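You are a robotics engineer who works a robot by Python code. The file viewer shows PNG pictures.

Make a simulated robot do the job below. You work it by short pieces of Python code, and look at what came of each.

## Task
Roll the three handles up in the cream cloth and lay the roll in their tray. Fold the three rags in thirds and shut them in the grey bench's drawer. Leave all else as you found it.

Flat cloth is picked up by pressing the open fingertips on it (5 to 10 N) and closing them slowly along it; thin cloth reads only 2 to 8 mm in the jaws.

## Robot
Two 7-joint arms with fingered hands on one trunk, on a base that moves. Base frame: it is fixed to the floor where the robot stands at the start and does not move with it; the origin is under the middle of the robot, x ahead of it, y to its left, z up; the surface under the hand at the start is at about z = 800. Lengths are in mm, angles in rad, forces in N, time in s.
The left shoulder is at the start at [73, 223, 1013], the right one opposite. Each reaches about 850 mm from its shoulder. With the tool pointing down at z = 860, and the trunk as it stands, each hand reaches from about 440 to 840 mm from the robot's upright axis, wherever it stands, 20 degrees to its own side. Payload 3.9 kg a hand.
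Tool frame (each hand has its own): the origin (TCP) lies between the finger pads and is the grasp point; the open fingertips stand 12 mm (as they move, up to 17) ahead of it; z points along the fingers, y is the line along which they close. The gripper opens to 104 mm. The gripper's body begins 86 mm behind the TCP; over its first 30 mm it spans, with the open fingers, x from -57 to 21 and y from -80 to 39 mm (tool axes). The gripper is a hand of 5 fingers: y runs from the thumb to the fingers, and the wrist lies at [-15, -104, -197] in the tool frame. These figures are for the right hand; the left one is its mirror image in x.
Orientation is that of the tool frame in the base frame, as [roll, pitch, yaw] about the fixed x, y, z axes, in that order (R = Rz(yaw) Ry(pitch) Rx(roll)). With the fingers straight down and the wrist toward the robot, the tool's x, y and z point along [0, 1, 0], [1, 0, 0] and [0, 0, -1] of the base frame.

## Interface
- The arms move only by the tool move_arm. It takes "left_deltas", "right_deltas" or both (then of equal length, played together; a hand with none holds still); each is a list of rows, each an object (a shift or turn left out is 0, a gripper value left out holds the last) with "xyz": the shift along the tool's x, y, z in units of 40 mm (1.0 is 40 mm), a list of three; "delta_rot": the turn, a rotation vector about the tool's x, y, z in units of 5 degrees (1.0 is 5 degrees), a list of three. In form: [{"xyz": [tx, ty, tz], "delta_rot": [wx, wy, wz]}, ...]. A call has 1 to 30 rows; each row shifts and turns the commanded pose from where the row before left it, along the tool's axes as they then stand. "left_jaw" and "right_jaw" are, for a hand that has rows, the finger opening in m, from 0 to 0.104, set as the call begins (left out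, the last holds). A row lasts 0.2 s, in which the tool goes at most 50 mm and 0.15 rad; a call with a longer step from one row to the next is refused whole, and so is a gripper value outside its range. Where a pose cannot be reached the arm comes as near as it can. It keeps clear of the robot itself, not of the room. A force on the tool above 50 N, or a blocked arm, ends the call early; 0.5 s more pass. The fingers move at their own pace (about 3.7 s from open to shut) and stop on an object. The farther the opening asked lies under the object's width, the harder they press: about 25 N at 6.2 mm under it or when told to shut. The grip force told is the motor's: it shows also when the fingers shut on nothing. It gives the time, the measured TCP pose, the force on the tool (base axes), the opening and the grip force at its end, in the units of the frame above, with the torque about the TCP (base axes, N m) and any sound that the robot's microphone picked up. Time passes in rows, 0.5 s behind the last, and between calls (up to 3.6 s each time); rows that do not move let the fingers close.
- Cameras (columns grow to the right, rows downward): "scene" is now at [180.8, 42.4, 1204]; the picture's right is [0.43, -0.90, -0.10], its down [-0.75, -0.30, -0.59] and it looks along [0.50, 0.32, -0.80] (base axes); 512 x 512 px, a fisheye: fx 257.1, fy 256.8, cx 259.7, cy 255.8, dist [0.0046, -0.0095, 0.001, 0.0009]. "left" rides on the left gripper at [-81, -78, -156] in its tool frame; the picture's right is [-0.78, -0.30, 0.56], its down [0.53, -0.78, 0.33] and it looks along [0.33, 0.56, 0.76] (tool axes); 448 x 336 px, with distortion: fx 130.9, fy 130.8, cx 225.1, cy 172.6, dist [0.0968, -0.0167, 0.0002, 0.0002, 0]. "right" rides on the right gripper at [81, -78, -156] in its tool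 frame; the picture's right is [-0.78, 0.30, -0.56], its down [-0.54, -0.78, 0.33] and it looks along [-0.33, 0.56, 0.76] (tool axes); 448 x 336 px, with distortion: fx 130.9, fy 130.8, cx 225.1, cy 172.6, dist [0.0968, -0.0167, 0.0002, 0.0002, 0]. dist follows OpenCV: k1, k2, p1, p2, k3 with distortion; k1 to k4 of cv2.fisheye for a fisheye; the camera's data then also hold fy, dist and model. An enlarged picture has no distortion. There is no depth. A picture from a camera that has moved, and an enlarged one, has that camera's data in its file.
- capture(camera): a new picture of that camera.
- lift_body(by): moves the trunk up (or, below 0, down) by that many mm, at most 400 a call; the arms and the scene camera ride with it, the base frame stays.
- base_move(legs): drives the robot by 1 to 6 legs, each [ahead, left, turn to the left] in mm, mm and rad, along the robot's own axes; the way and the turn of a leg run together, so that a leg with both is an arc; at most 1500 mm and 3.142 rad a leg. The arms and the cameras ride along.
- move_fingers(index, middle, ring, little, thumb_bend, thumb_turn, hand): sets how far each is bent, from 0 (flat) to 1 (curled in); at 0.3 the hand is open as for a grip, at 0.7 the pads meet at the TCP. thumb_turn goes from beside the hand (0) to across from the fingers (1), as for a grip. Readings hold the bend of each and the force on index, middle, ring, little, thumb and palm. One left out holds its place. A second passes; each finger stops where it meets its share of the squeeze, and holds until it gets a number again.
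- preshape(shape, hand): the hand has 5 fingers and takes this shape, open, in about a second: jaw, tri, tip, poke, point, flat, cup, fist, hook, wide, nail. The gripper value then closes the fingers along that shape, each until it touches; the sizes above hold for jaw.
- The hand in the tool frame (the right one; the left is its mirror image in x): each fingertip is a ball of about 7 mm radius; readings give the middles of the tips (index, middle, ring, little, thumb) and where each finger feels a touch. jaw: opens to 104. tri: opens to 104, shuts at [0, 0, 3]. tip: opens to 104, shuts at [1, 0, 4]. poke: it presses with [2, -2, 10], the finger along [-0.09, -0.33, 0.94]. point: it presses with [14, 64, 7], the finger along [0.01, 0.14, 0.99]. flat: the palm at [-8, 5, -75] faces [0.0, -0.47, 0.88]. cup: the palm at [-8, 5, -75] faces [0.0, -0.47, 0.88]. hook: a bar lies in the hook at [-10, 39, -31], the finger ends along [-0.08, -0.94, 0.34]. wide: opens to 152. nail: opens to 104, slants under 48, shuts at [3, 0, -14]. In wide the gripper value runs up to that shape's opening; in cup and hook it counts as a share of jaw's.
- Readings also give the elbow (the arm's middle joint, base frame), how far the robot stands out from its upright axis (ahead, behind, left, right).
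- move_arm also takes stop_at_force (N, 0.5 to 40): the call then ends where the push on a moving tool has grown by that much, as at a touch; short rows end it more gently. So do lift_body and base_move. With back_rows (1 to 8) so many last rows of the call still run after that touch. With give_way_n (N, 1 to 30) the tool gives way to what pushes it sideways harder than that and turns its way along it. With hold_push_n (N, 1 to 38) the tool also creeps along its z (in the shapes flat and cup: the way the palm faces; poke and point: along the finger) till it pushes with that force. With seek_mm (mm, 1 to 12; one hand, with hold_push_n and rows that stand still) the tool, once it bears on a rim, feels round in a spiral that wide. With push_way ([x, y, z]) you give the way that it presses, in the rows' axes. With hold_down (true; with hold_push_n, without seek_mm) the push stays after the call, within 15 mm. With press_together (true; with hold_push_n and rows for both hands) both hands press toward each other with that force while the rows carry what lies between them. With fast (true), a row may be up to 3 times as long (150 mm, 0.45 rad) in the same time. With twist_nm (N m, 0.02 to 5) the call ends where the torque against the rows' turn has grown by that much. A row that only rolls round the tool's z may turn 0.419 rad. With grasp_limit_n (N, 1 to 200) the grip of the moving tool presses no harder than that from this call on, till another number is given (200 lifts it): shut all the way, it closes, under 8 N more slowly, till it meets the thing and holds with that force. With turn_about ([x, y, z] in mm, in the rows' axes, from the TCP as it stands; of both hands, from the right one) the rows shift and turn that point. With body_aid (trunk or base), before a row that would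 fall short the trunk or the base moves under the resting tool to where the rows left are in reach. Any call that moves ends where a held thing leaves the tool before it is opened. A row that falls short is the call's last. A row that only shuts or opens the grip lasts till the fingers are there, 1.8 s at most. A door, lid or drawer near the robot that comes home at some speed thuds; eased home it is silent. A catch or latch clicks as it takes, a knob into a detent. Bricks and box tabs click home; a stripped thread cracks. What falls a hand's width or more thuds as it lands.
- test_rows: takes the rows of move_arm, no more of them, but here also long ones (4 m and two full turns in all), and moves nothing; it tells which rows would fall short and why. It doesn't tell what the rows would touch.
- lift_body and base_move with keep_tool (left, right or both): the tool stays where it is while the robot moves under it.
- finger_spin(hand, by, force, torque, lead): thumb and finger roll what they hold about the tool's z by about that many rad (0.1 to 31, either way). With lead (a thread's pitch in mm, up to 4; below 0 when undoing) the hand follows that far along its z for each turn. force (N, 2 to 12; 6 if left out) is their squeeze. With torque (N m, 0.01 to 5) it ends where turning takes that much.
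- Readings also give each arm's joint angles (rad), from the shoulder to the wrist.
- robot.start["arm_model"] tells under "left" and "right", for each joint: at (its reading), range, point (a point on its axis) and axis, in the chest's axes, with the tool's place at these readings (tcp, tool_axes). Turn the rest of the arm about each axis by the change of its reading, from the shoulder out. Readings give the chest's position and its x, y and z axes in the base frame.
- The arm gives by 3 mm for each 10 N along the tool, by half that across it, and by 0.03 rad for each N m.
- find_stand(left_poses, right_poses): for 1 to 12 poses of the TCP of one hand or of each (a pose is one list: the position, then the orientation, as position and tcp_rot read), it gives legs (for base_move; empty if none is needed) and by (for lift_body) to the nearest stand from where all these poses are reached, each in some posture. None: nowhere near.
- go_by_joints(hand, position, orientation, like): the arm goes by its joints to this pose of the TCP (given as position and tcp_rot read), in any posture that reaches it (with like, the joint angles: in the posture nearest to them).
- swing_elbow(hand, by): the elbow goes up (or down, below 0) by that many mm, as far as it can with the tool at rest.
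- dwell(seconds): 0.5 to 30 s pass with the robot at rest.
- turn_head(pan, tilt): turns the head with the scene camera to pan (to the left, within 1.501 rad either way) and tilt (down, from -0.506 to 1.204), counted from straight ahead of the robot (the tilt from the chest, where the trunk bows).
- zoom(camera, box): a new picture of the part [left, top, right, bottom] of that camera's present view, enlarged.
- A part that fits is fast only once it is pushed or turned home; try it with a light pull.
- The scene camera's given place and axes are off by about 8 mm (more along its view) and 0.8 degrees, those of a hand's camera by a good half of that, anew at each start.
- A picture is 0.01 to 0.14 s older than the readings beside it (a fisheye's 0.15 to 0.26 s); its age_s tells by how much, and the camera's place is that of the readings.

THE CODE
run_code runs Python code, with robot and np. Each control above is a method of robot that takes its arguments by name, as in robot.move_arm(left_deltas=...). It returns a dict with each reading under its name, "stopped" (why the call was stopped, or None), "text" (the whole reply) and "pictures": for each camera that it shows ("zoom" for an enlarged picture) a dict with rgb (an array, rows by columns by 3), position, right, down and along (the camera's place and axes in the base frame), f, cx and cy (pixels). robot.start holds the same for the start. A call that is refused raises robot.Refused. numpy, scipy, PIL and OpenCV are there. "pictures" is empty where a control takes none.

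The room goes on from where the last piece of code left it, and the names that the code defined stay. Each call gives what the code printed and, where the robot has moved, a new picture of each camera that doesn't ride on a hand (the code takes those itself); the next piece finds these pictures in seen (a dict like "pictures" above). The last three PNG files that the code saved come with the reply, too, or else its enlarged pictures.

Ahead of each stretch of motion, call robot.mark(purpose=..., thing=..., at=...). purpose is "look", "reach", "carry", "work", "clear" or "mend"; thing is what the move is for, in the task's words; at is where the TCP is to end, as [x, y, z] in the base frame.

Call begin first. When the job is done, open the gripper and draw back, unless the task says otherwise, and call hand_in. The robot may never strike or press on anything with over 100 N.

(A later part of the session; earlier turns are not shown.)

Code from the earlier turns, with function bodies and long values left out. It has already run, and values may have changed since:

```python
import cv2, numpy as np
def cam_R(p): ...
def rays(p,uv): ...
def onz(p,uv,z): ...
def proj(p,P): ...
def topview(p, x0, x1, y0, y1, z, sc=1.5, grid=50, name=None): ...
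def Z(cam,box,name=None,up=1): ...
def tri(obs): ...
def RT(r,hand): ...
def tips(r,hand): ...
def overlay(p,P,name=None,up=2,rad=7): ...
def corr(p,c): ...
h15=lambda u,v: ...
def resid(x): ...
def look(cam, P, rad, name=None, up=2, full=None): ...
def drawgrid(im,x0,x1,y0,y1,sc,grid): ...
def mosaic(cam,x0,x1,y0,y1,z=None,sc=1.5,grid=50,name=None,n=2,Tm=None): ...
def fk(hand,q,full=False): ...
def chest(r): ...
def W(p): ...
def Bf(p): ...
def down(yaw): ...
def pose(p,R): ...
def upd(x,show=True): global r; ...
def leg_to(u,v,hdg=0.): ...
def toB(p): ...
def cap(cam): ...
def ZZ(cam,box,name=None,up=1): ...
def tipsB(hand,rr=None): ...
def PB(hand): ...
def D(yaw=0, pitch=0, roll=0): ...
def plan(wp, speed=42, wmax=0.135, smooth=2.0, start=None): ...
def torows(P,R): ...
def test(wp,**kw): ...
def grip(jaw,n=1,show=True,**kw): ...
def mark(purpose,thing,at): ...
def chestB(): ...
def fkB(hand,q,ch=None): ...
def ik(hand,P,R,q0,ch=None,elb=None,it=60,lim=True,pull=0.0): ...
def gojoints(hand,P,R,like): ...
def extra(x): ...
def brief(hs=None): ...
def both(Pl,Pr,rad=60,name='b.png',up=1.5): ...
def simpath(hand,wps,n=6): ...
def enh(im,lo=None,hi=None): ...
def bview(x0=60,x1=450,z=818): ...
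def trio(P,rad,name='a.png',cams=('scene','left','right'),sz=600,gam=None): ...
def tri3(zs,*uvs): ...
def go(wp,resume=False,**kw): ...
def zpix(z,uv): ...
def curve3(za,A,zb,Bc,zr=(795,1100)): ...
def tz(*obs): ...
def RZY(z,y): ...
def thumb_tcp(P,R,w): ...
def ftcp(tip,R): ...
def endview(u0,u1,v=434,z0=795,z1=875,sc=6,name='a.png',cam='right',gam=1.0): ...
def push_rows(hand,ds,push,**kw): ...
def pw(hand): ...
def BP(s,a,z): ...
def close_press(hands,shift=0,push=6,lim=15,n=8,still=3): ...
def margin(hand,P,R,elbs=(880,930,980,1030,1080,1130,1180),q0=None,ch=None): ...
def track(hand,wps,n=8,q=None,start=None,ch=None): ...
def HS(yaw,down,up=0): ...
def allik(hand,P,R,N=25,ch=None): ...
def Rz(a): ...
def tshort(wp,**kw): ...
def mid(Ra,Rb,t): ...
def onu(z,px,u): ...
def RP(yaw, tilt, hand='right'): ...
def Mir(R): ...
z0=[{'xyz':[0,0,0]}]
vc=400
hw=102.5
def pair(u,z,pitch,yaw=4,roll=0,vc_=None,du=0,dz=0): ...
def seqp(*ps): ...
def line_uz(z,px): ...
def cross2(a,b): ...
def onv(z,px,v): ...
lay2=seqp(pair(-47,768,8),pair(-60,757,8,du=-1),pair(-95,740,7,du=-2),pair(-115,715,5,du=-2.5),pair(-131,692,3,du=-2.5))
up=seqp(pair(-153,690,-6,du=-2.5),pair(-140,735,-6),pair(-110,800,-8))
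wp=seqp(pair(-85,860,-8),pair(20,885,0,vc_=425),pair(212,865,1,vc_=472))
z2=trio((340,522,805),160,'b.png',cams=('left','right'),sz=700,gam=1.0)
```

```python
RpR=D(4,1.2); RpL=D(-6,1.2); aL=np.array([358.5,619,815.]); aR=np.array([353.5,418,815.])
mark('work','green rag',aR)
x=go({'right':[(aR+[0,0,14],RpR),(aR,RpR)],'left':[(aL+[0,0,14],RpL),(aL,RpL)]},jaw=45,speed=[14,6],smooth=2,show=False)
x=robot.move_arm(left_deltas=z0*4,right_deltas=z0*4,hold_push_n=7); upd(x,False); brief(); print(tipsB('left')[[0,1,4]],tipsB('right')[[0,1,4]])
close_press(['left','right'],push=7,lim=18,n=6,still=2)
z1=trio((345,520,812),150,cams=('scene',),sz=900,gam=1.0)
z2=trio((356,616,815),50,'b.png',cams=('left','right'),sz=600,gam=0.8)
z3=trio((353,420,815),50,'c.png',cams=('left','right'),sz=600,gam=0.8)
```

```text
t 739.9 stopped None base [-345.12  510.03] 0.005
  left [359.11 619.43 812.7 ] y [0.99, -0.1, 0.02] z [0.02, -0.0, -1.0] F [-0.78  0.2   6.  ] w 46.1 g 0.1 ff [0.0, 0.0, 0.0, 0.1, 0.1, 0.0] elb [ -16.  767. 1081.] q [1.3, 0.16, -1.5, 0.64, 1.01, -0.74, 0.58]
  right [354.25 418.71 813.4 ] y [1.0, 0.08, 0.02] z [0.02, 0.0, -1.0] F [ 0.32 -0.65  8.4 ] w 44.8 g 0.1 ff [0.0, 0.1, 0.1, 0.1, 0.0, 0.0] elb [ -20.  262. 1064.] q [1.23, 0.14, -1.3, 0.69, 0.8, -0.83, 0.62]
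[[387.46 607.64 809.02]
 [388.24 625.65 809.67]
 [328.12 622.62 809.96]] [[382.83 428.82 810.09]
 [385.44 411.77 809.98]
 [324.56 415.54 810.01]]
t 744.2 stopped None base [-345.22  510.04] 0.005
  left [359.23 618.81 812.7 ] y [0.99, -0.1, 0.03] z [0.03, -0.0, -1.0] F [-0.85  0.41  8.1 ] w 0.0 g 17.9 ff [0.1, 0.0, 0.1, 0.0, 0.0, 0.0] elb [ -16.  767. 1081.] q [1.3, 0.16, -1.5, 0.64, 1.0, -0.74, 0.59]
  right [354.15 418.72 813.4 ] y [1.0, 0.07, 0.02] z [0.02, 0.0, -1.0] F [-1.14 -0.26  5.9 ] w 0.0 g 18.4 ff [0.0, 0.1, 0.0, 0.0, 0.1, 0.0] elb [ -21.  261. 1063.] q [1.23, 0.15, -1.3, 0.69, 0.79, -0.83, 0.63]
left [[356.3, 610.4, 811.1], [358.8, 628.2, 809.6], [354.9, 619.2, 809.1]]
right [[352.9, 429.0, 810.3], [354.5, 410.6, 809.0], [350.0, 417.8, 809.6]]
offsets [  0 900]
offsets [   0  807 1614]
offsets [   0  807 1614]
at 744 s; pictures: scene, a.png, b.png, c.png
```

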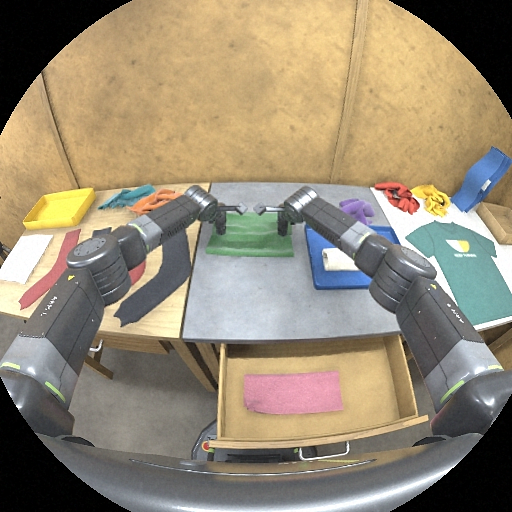

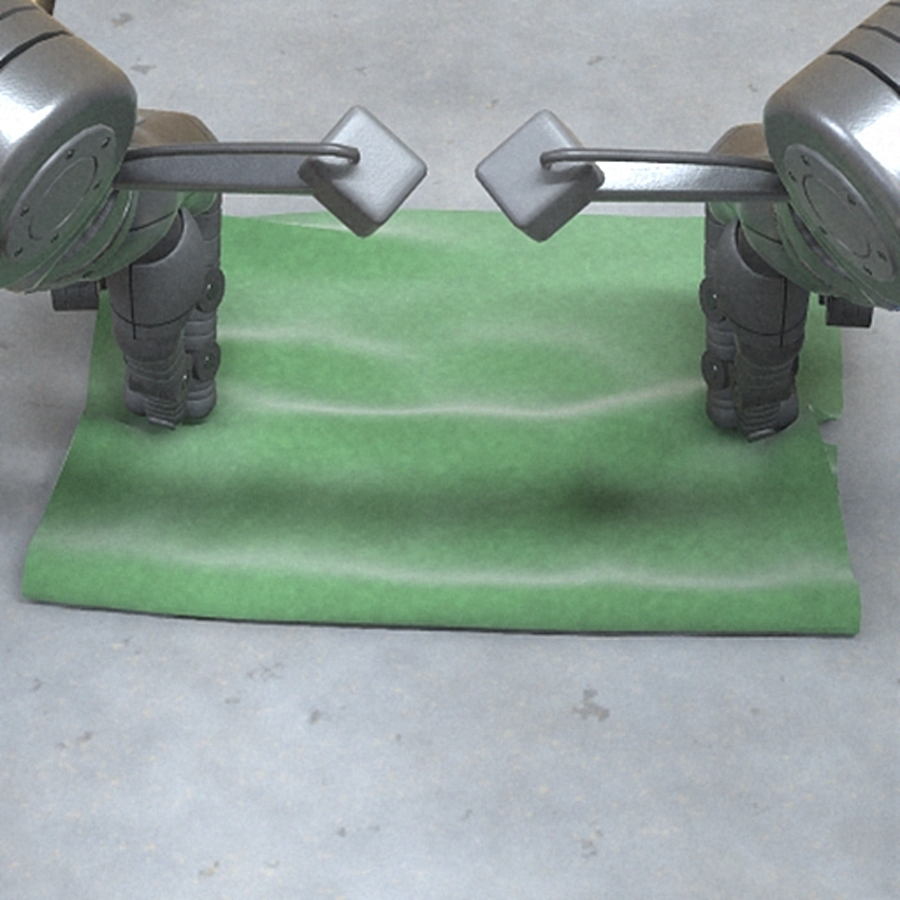

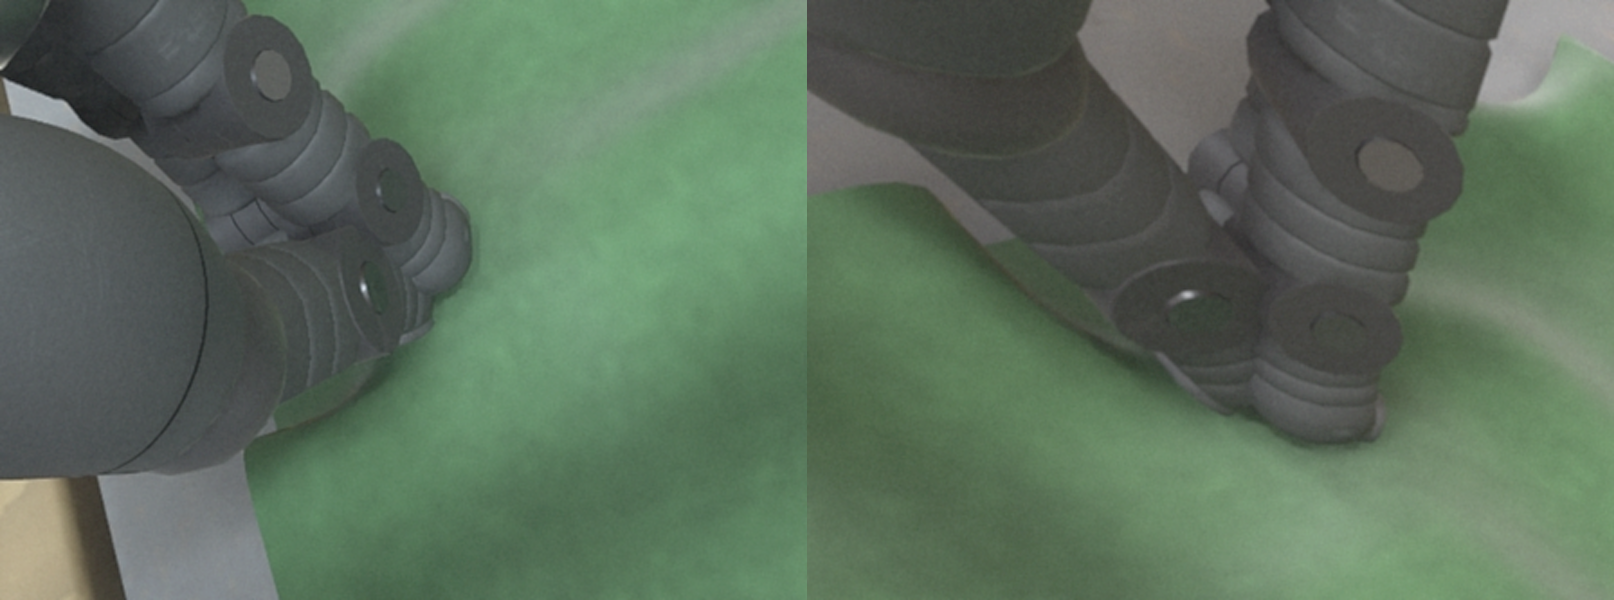

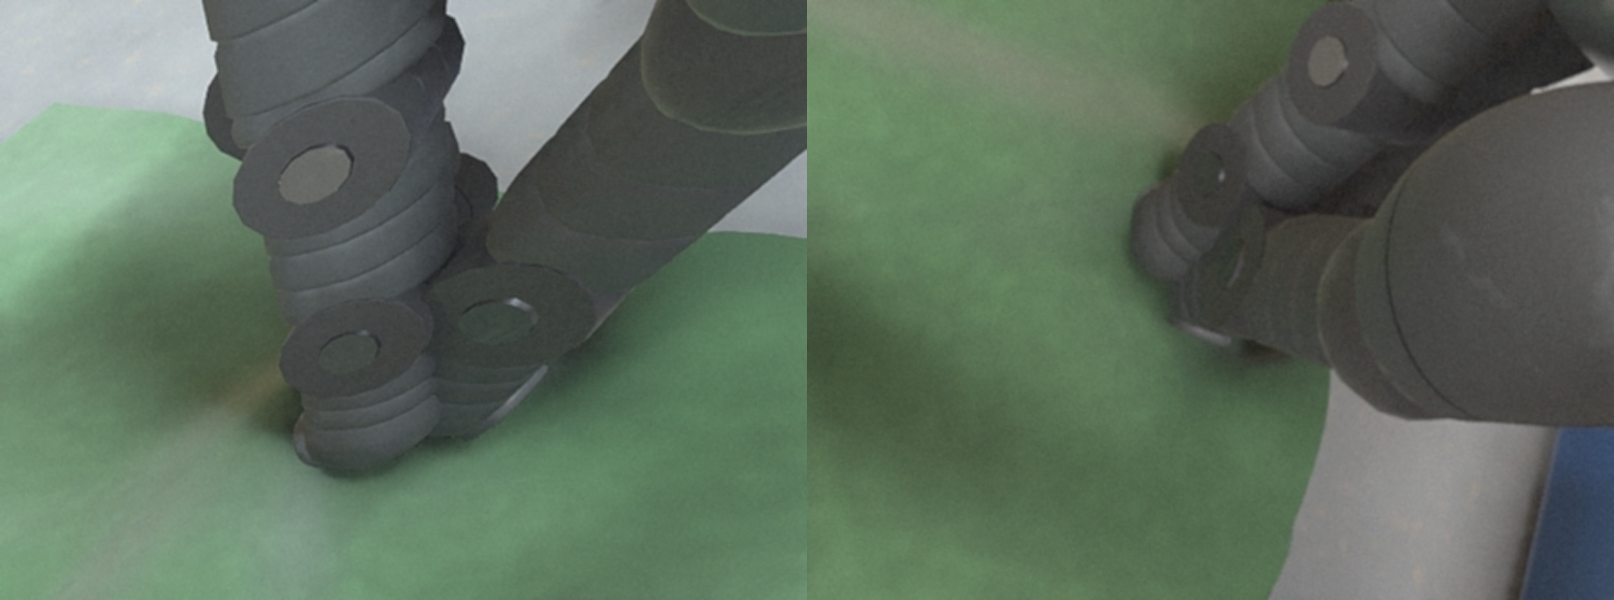

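```python
mark('mend','green rag',(354,418,850))
x=go({'right':[(aR+[0,0,12],RpR)],'left':[(aL+[0,0,12],RpL)]},speed=8,smooth=1,show=False,resume=True)
x=go({'right':[(aR+[0,0,38],RpR)],'left':[(aL+[0,0,38],RpL)]},jaw=74,speed=6,smooth=2,still=1,resume=True)
_=mosaic('scene',200,480,350,700,z=804,sc=2.6,name='a.png')
z2=trio((345,522,805),160,'b.png',cams=('left','right'),sz=700,gam=1.0)
```

```text
t 747.4 stopped None base [-345.12  510.03] 0.005
  left [358.48 618.5  853.5 ] y [0.99, -0.1, 0.02] z [0.02, 0.01, -1.0] F [0.01 0.1  0.3 ] w 73.9 g 0.0 ff [0.1, 0.0, 0.0, 0.0, 0.0, 0.1] elb [ -14.  785. 1100.] q [1.35, 0.21, -1.48, 0.77, 0.99, -0.85, 0.62]
  right [353.72 418.57 853.2 ] y [1.0, 0.07, 0.02] z [0.02, 0.0, -1.0] F [ 0.4  -0.05 -0.6 ] w 76.8 g 0.0 ff [0.0, 0.1, 0.0, 0.0, 0.1, 0.1] elb [ -17.  244. 1078.] q [1.27, 0.2, -1.28, 0.82, 0.78, -0.94, 0.66]
offsets [   0  942 1884]
at 747 s; pictures: scene, a.png, b.png
```

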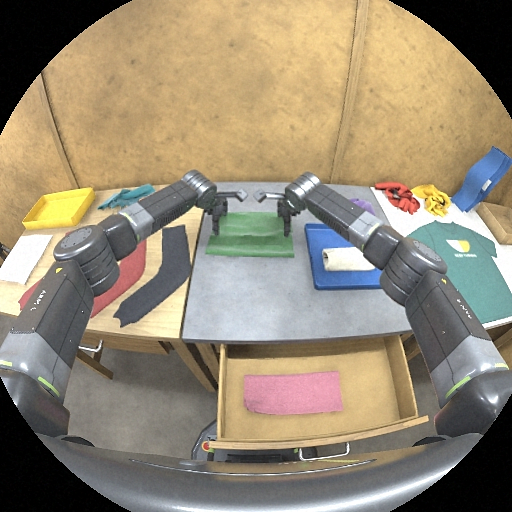

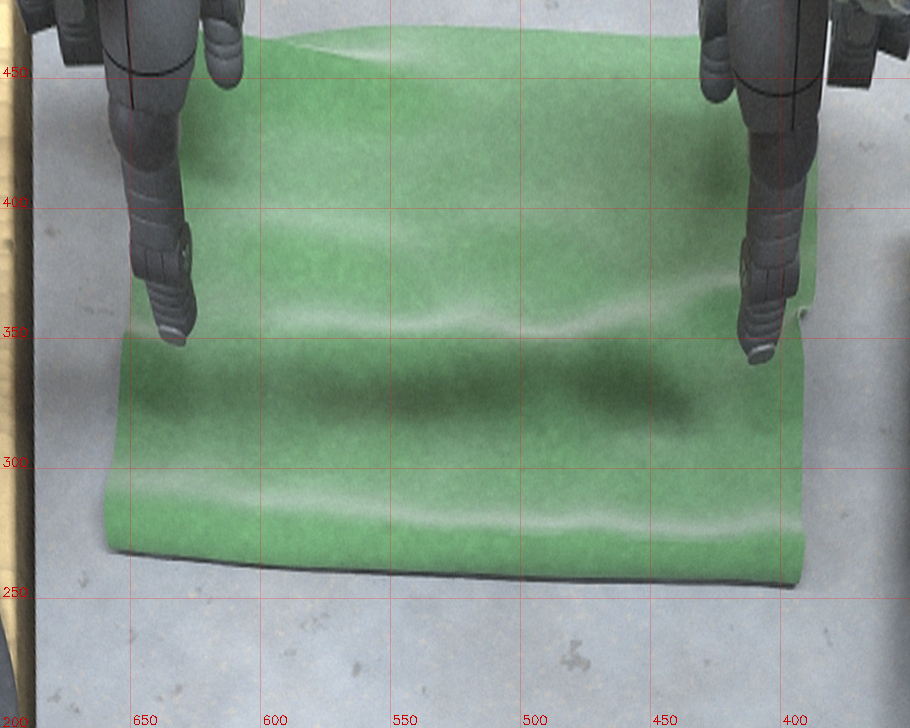

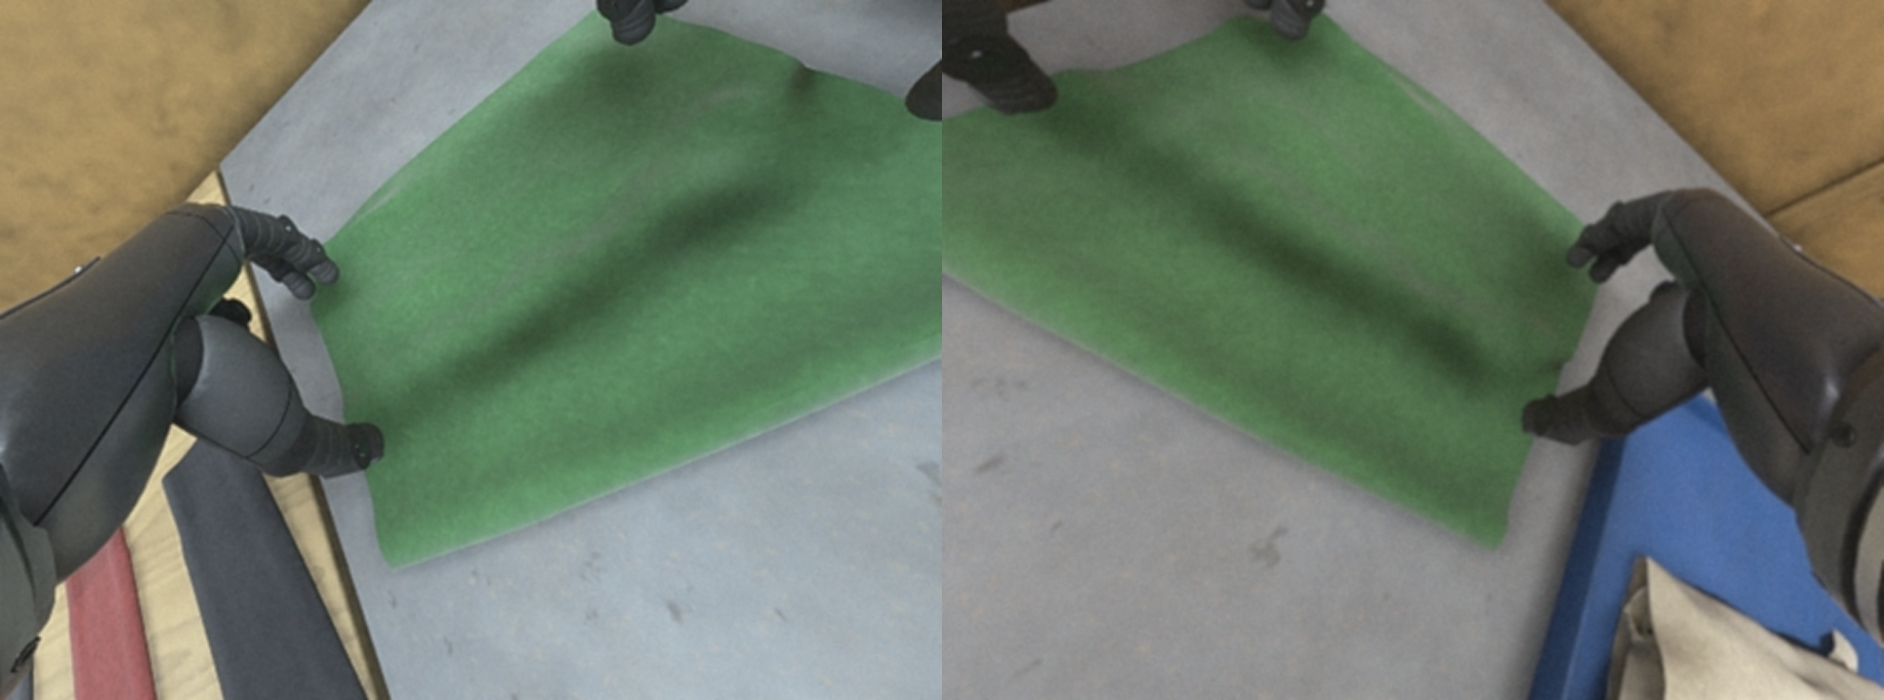

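```python
RpR=D(3,-1.2); RpL=D(-7,-1.2); aL=np.array([370,620,816.]); aR=np.array([361.5,418,816.])
mark('work','green rag',aR)
x=go({'right':[(aR+[0,0,12],RpR),(aR,RpR)],'left':[(aL+[0,0,12],RpL),(aL,RpL)]},jaw=74,speed=[12,6],smooth=2,show=False)
x=robot.move_arm(left_deltas=z0*4,right_deltas=z0*4,hold_push_n=8); upd(x,False); brief(); print(tipsB('left')[[0,1,4]],tipsB('right')[[0,1,4]])
x=robot.move_arm(left_deltas=z0*7,right_deltas=z0*7,left_jaw=.022,right_jaw=.022,hold_push_n=8,hold_down=False); upd(x,False); brief(); print(tipsB('left')[[0,1,4]],tipsB('right')[[0,1,4]])
z1=trio((355,520,812),150,cams=('scene',),sz=900,gam=1.0)
z2=trio((368,616,818),55,'b.png',cams=('left','right'),sz=600,gam=0.8)
z3=trio((361,420,818),55,'c.png',cams=('left','right'),sz=600,gam=0.8)
```

```text
t 750.7 stopped None base [-345.12  510.03] 0.005
  left [372.31 619.34 812.4 ] y [0.99, -0.12, -0.01] z [-0.01, 0.0, -1.0] F [-0.48  0.16  7.9 ] w 73.6 g 0.0 ff [0.0, 0.0, 0.1, 0.1, 0.0, 0.0] elb [ -14.  723. 1085.] q [1.3, 0.02, -1.4, 0.35, 1.12, -0.72, 0.3]
  right [363.09 418.47 812.  ] y [1.0, 0.06, -0.01] z [-0.01, -0.0, -1.0] F [2.03 0.14 7.6 ] w 52.8 g 0.8 ff [0.0, 0.0, 0.1, 0.0, 0.1, 0.0] elb [ -16.  290. 1071.] q [1.25, 0.05, -1.25, 0.5, 0.84, -0.82, 0.52]
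[[415.07 605.32 807.94]
 [416.16 622.01 808.37]
 [328.1  625.4  810.15]] [[397.94 429.98 807.11]
 [395.9  411.63 808.87]
 [330.11 416.68 809.85]]
t 753.7 stopped None base [-345.12  510.03] 0.005
  left [371.44 618.85 811.7 ] y [0.99, -0.12, -0.01] z [-0.01, -0.0, -1.0] F [ 0.72 -0.7   9.3 ] w 12.5 g 0.6 ff [0.1, 0.0, 0.0, 0.0, 0.0, 0.0] elb [ -14.  720. 1085.] q [1.3, 0.01, -1.38, 0.32, 1.14, -0.72, 0.28]
  right [363.14 418.07 811.9 ] y [1.0, 0.06, -0.02] z [-0.02, -0.0, -1.0] F [ 2.42 -0.01  7.4 ] w 9.3 g 0.5 ff [0.0, 0.0, 0.0, 0.0, 0.0, 0.0] elb [ -16.  292. 1072.] q [1.25, 0.05, -1.24, 0.49, 0.84, -0.82, 0.5]
[[377.92 609.76 808.83]
 [381.1  626.39 808.35]
 [357.96 620.84 810.48]] [[372.55 427.91 809.22]
 [372.52 408.77 807.49]
 [353.29 418.1  810.15]]
offsets [  0 900]
offsets [   0  807 1614]
offsets [   0  807 1614]
at 754 s; pictures: scene, a.png, b.png, c.png
```

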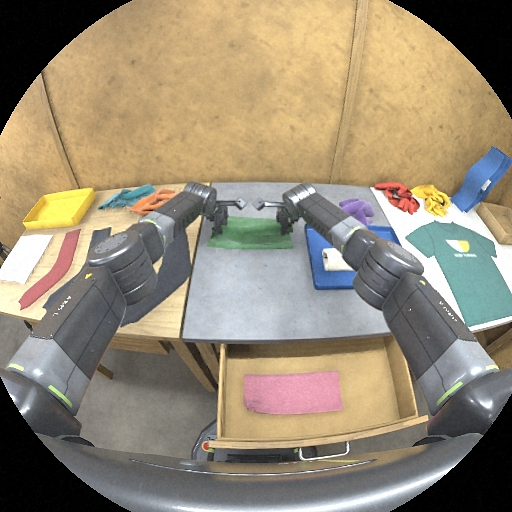

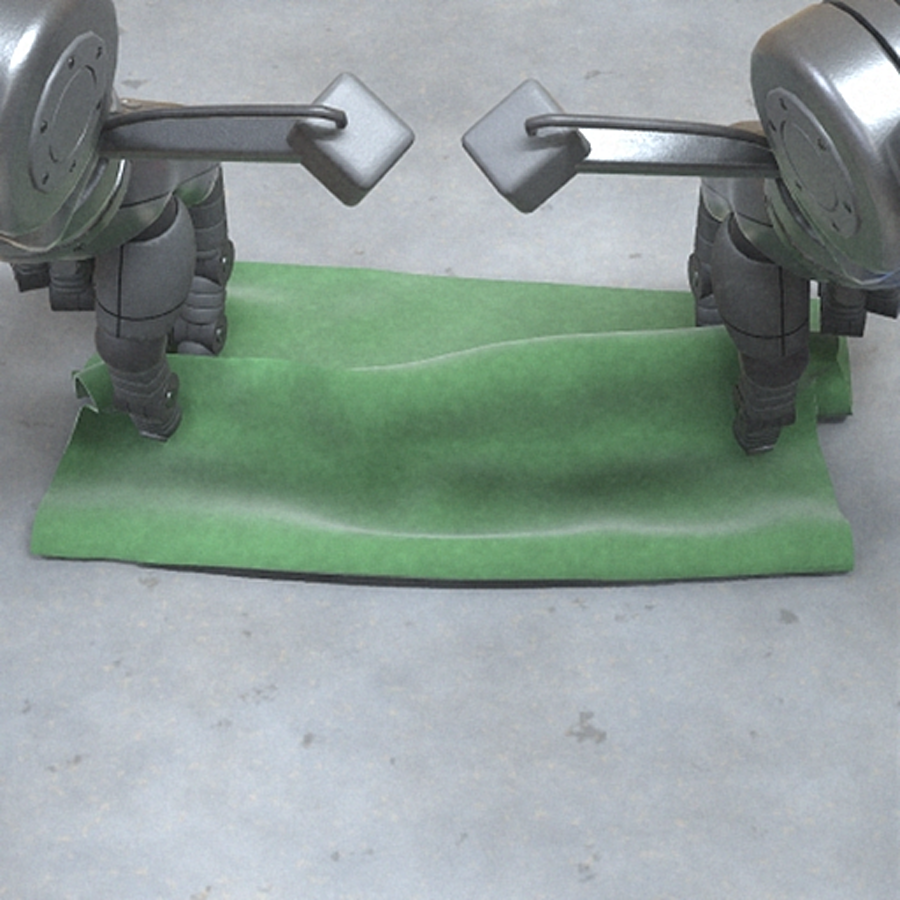

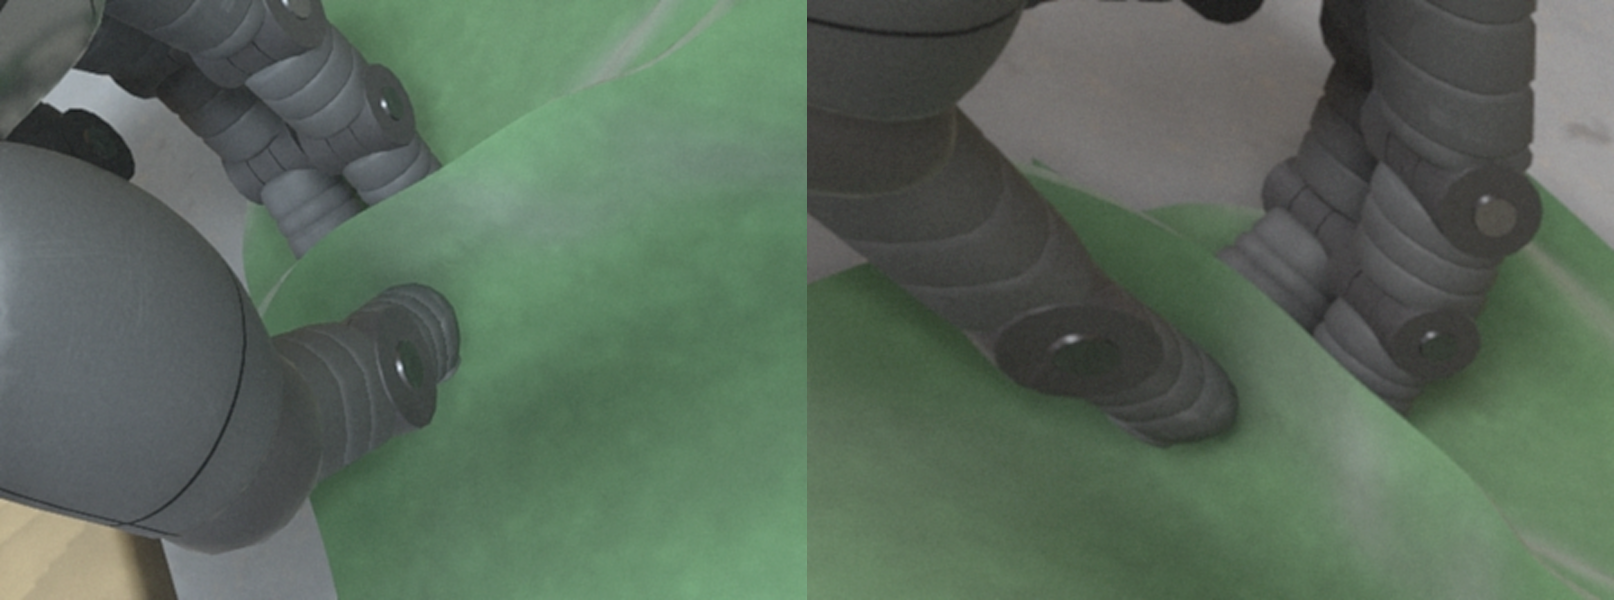

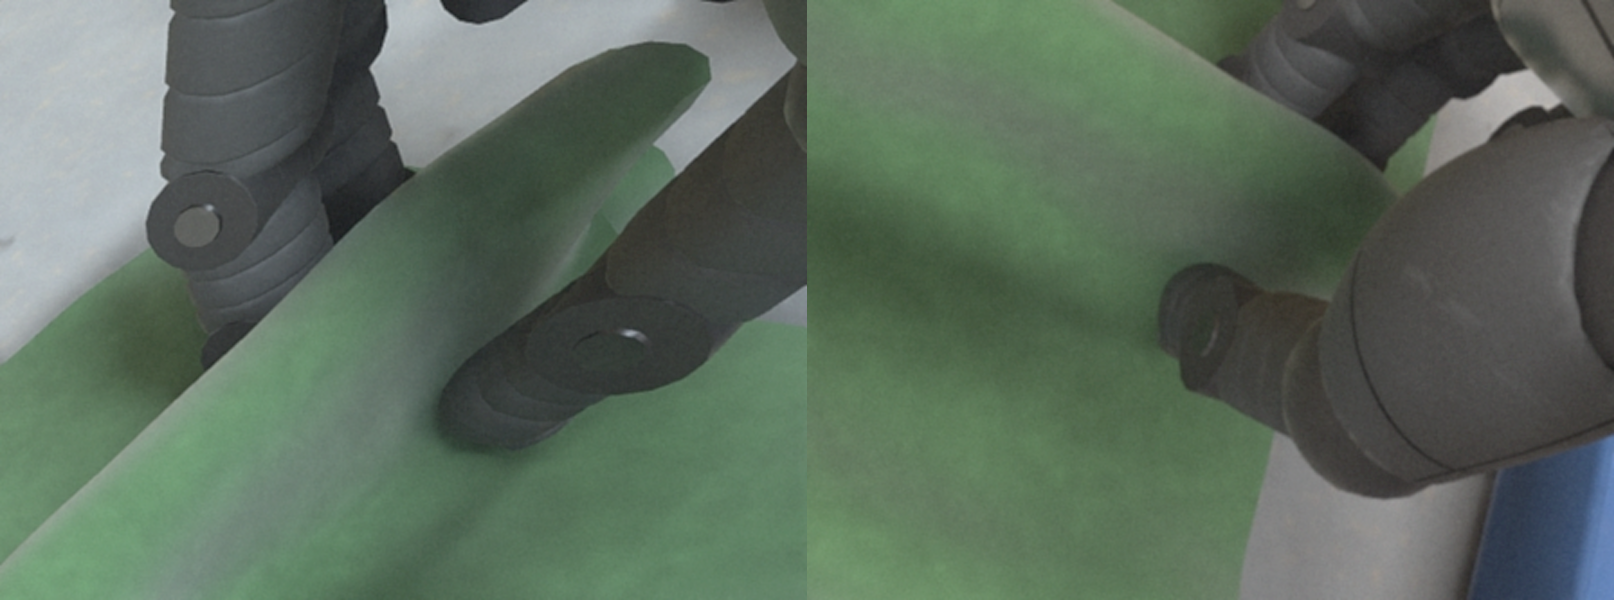

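```python
x=robot.move_arm(left_deltas=z0*6,right_deltas=z0*6,left_jaw=0,right_jaw=0,hold_push_n=6,grasp_limit_n=18); upd(x,False); brief(); print(tipsB('left')[[0,1,4]],tipsB('right')[[0,1,4]])
z2=trio((368,616,818),55,'b.png',cams=('left','right'),sz=500,gam=0.8)
mark('carry','green rag',(352,418,866))
x=go({'right':[((354,418,866),D(3,1))],'left':[((358,618,866),D(-6,1))]},speed=7,smooth=2,still=1)
z1=trio((345,520,835),155,cams=('scene',),sz=900,gam=1.0)
z3=trio((350,520,835),150,'c.png',cams=('left','right'),sz=680,gam=0.8)
```

```text
t 755.6 stopped None base [-345.12  510.03] 0.005
  left [370.83 619.63 812.1 ] y [0.99, -0.12, -0.02] z [-0.02, -0.0, -1.0] F [0.55 0.33 7.3 ] w 2.2 g 18.0 ff [0.1, 0.0, 0.0, 0.0, 0.0, 0.0] elb [ -14.  722. 1085.] q [1.31, 0.02, -1.39, 0.34, 1.13, -0.73, 0.29]
  right [362.32 418.78 812.  ] y [1.0, 0.06, -0.02] z [-0.02, -0.0, -1.0] F [ 0.6  -0.08  6.8 ] w 3.8 g 18.5 ff [0.1, 0.0, 0.1, 0.0, 0.0, 0.1] elb [ -16.  291. 1071.] q [1.25, 0.05, -1.24, 0.5, 0.84, -0.83, 0.51]
[[374.56 609.68 808.26]
 [375.55 630.32 809.2 ]
 [361.57 619.17 810.15]] [[369.   426.96 808.36]
 [368.48 409.81 808.42]
 [353.32 417.96 810.36]]
offsets [   0  673 1346]
t 758.4 stopped None base [-345.12  510.03] 0.005
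  left [357.73 618.9  861.8 ] y [0.99, -0.1, 0.01] z [0.01, 0.0, -1.0] F [0.03 0.2  0.1 ] w 1.0 g 18.1 ff [0.0, 0.0, 0.0, 0.1, 0.1, 0.0] elb [ -13.  788. 1100.] q [1.35, 0.22, -1.44, 0.79, 0.97, -0.88, 0.61]
  right [353.37 417.41 861.9 ] y [1.0, 0.05, 0.01] z [0.01, 0.0, -1.0] F [ 0.   0.  -0.6] w 3.5 g 17.8 ff [0.0, 0.1, 0.0, 0.0, 0.1, 0.1] elb [ -17.  244. 1079.] q [1.27, 0.2, -1.24, 0.83, 0.77, -0.98, 0.66]
offsets [  0 900]
offsets [   0  915 1830]
at 759 s; pictures: scene, b.png, a.png, c.png
```

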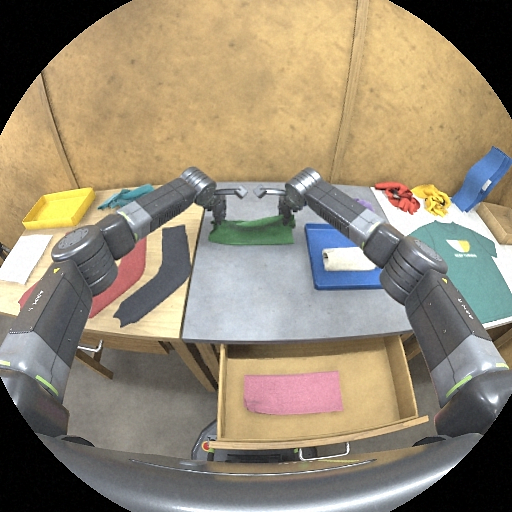

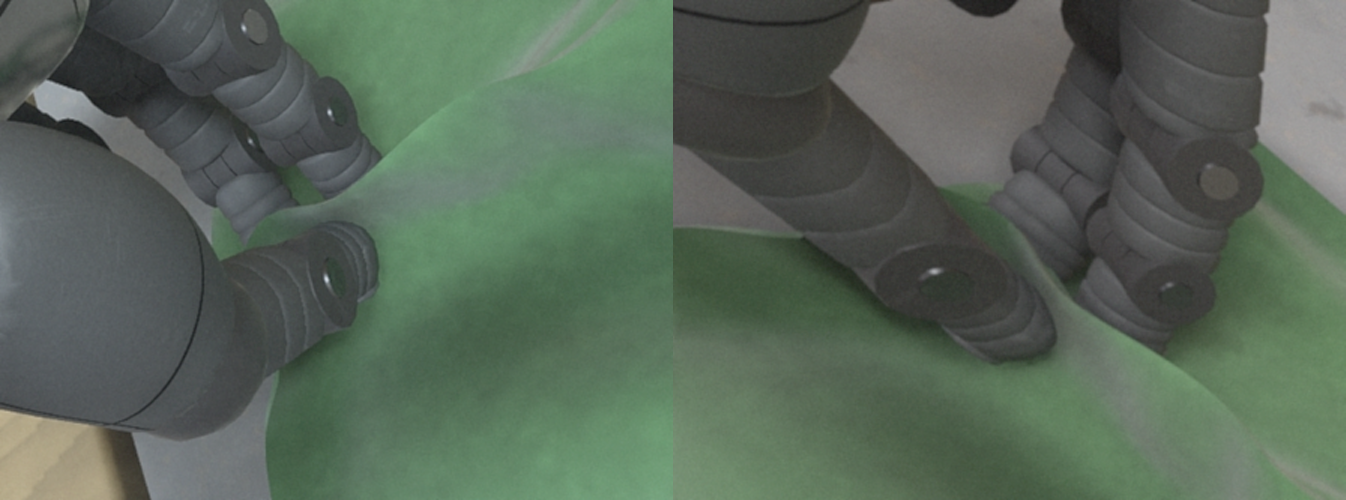

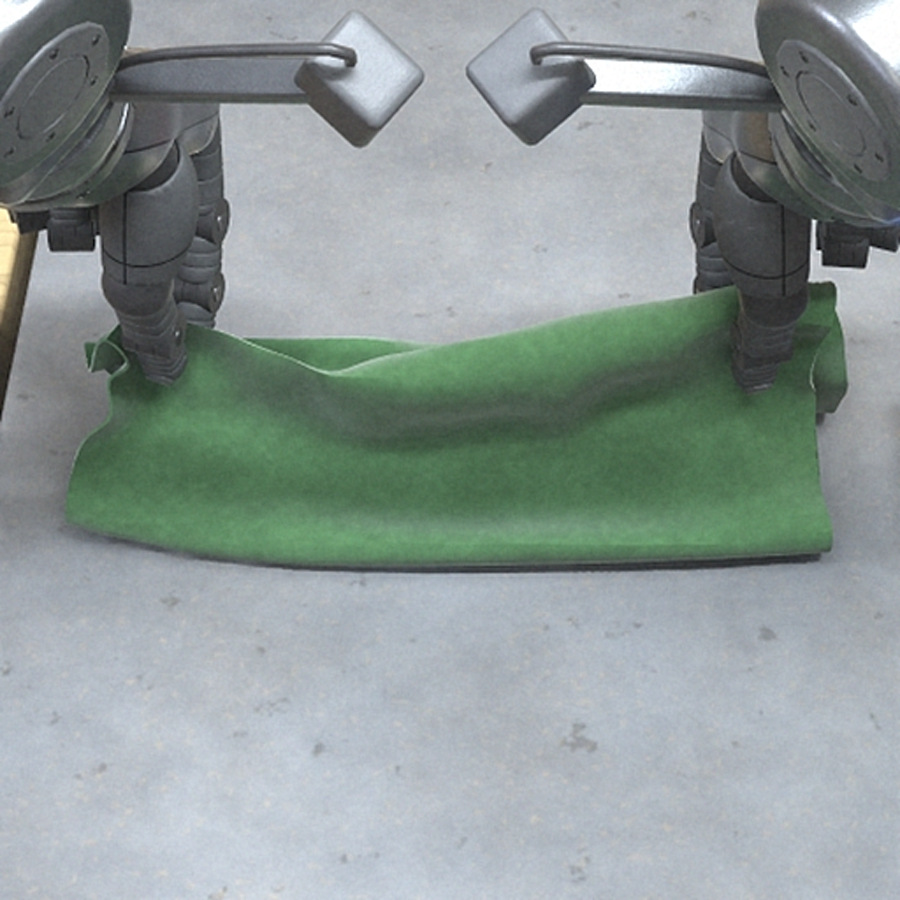

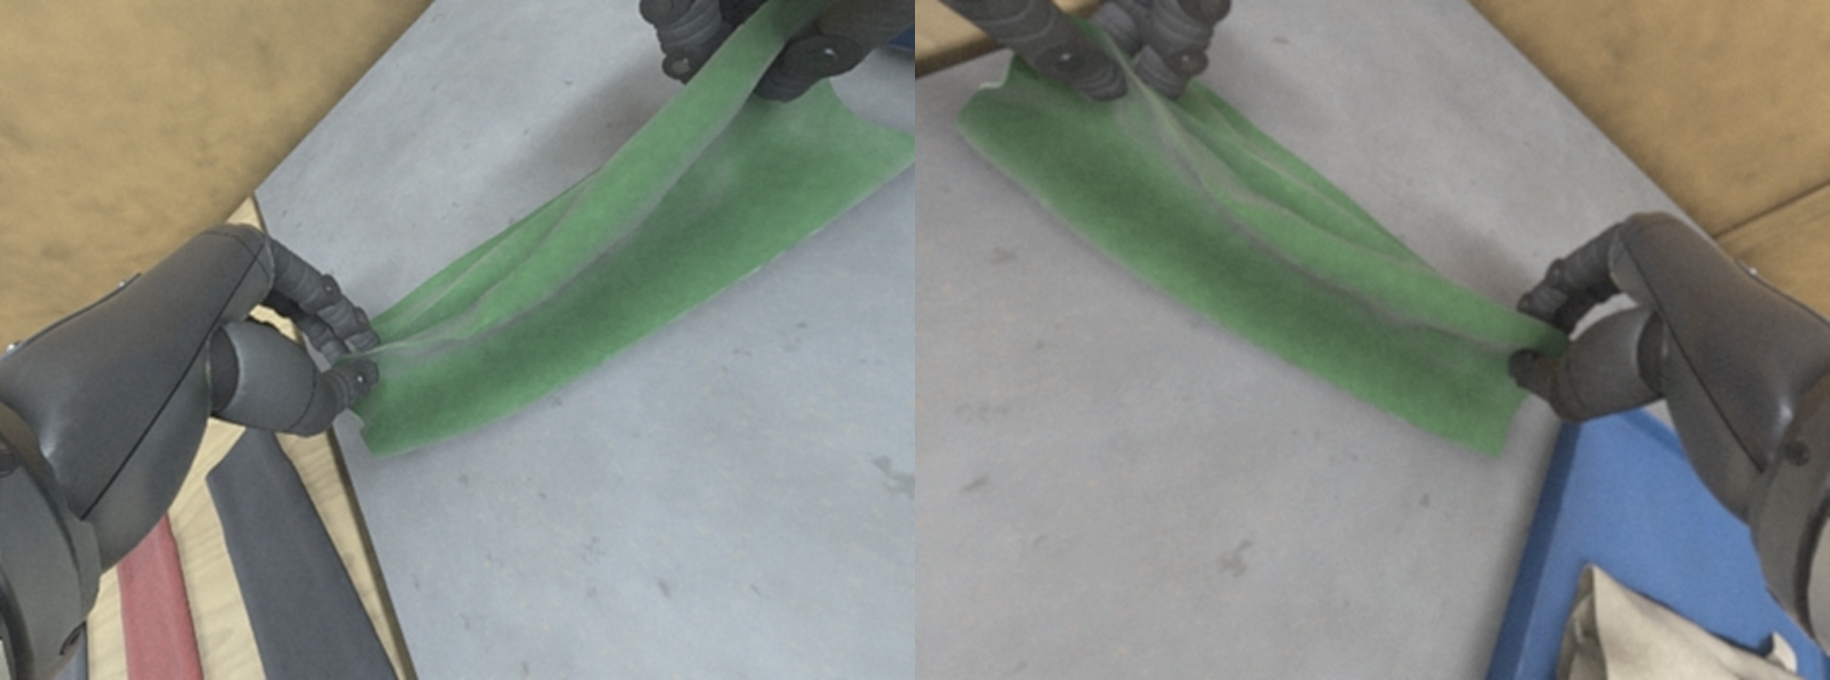

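```python
mark('carry','green rag',(290,416,945))
x=go({'right':[((345,417,915),D(4,3)),((290,416,945),D(5,6))],'left':[((347,619,915),D(-5,3)),((290,620,945),D(-5,6))]},speed=[12,16],smooth=3,still=2)
z1=trio((290,518,900),155,cams=('scene',),sz=1000,gam=0.8)
z3=trio((290,520,890),140,'c.png',cams=('left','right'),sz=680,gam=0.7)
```

```text
t 762.3 stopped None base [-345.12  510.03] 0.005
  left [289.04 619.47 944.7 ] y [0.99, -0.09, 0.1] z [0.1, -0.01, -0.99] F [ 0.19 -0.12  0.2 ] w 1.0 g 18.0 ff [0.0, 0.0, 0.0, 0.0, 0.0, 0.0] elb [ -35.  874. 1129.] q [1.43, 0.5, -1.44, 1.43, 0.82, -1.11, 0.97]
  right [289.25 415.88 945.2 ] y [0.99, 0.08, 0.1] z [0.1, 0.0, -1.0] F [ 0.56  0.43 -0.6 ] w 3.5 g 19.0 ff [0.0, 0.1, 0.0, 0.1, 0.0, 0.0] elb [ -34.  166. 1093.] q [1.3, 0.44, -1.24, 1.42, 0.7, -1.22, 0.89]
   + left_mean force [0.04, 0.0, 0.27]
   + right_mean force [0.34, 0.29, -0.6]
offsets [   0 1000]
offsets [   0  915 1830]
at 762 s; pictures: scene, a.png, c.png
```

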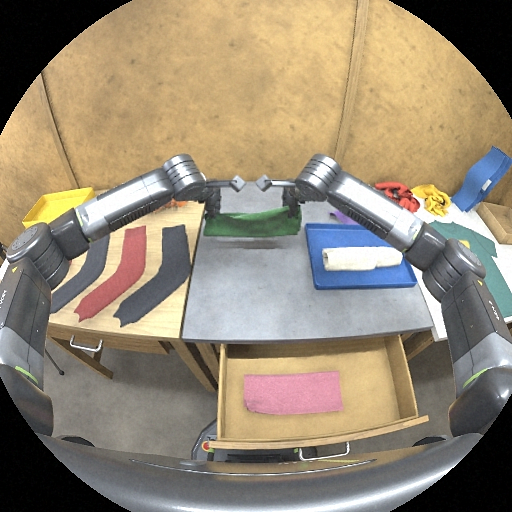

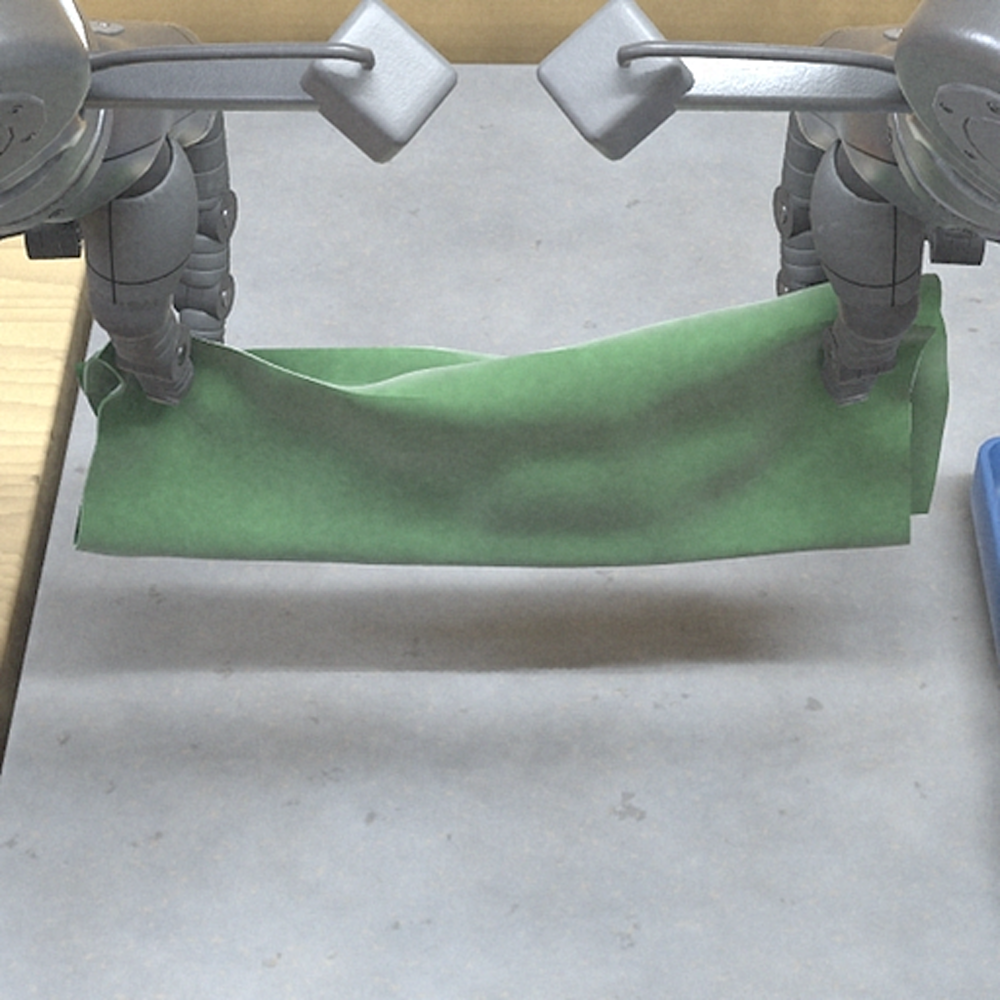

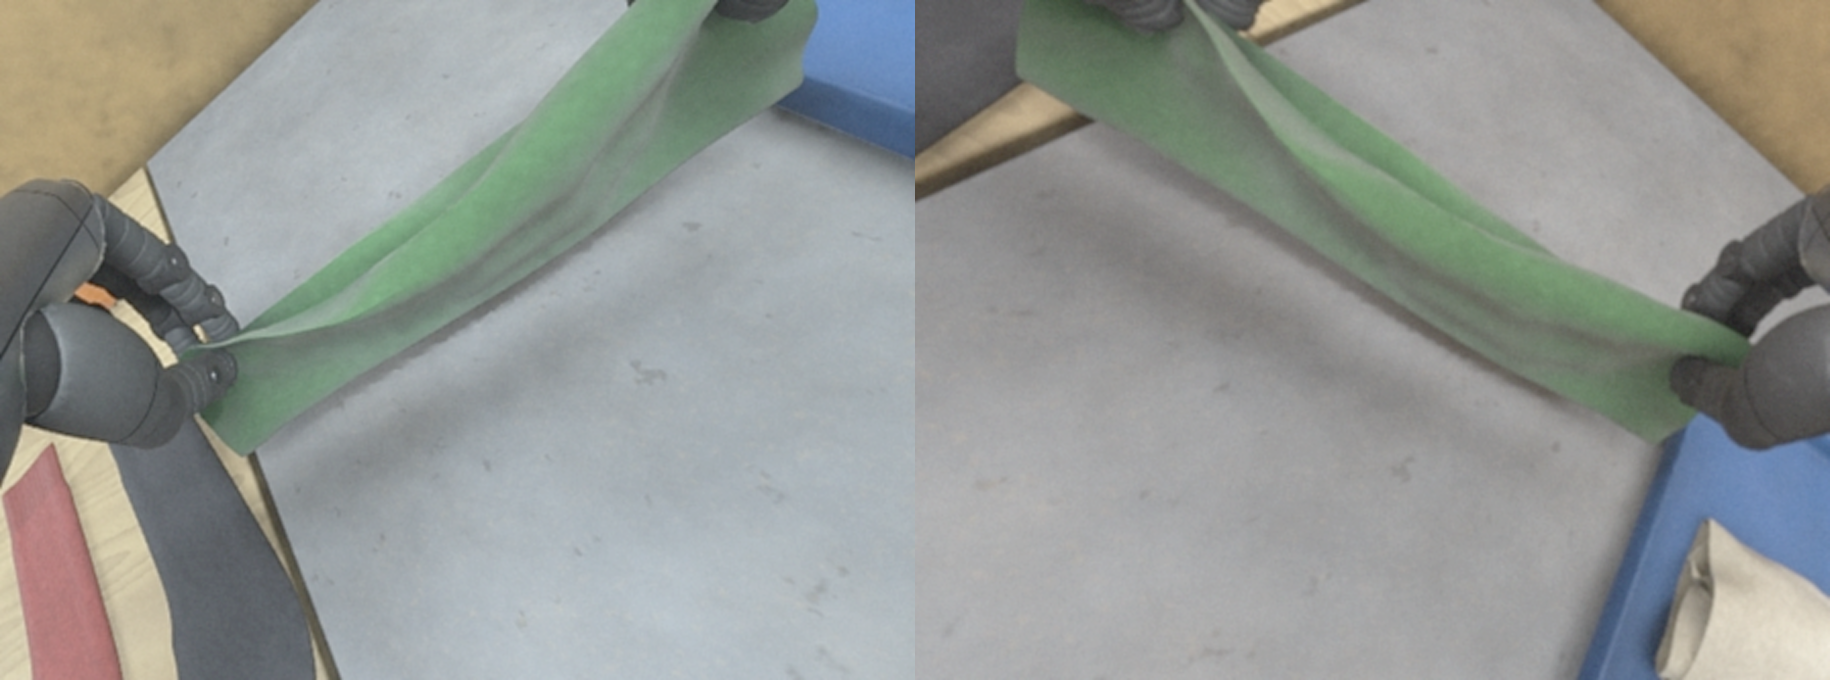

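```python
mark('carry','green rag',(-60,302,760))
upd(robot.base_move(legs=[leg_to(-490,460,0)]),False); brief()
vc=404; hw=102
carry=seqp(pair(20,925,0,vc_=430),pair(-62,880,-5),pair(-66,790,2),pair(-60,757,8))
lay=seqp(pair(-66,738,9),pair(-95,726,10),pair(-117,704,10),pair(-128,688,8))
if tshort({h:carry[h]+lay[h] for h in carry},speed=22):
    x=go(carry,speed=[24,22,18,10],wmax=0.08,smooth=3,still=2)
z1=trio((-60,404,720),160,cams=('scene',),sz=900,gam=0.8)
z3=trio((-60,404,700),140,'c.png',cams=('left','right'),sz=680,gam=0.7)
```

```text
t 764.5 stopped None base [-494.65  458.29] -0.005
  left [145.56 566.15 944.7 ] y [0.99, -0.09, 0.1] z [0.1, -0.01, -0.99] F [-0.17  0.22  0.5 ] w 1.0 g 18.0 ff [0.0, 0.0, 0.0, 0.0, 0.0, 0.1] elb [-177.  822. 1129.] q [1.43, 0.5, -1.44, 1.43, 0.82, -1.11, 0.97]
  right [144.87 362.57 945.1 ] y [0.99, 0.08, 0.11] z [0.11, 0.01, -0.99] F [ 0.63  0.22 -0.8 ] w 3.5 g 17.8 ff [0.1, 0.0, 0.0, 0.0, 0.0, 0.0] elb [-181.  113. 1093.] q [1.3, 0.45, -1.24, 1.43, 0.7, -1.22, 0.89]
23 every row is in reach
t 770.2 stopped None base [-494.55  458.28] -0.005
  left [-59.79 506.07 756.5 ] y [0.99, -0.07, 0.14] z [0.14, -0.01, -0.99] F [-0.03 -0.2   0.5 ] w 1.0 g 17.9 ff [0.1, 0.0, 0.0, 0.0, 0.1, 0.0] elb [-223.  823. 1014.] q [1.03, 0.5, -1.73, 1.9, 0.13, -1.33, 1.64]
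  right [-60.15 301.95 756.8 ] y [0.99, 0.07, 0.14] z [0.14, 0.01, -0.99] F [ 0.69 -0.09 -0.3 ] w 3.5 g 17.4 ff [0.0, 0.0, 0.0, 0.1, 0.0, 0.0] elb [-312.    9. 1005.] q [0.77, 0.83, -1.41, 2.01, 0.08, -1.13, 1.38]
   + left_mean force [-0.02, -0.21, 0.57]
   + right_mean force [0.6, -0.06, -0.59]
offsets [  0 900]
offsets [   0  915 1830]
at 770 s; pictures: scene, a.png, c.png
```

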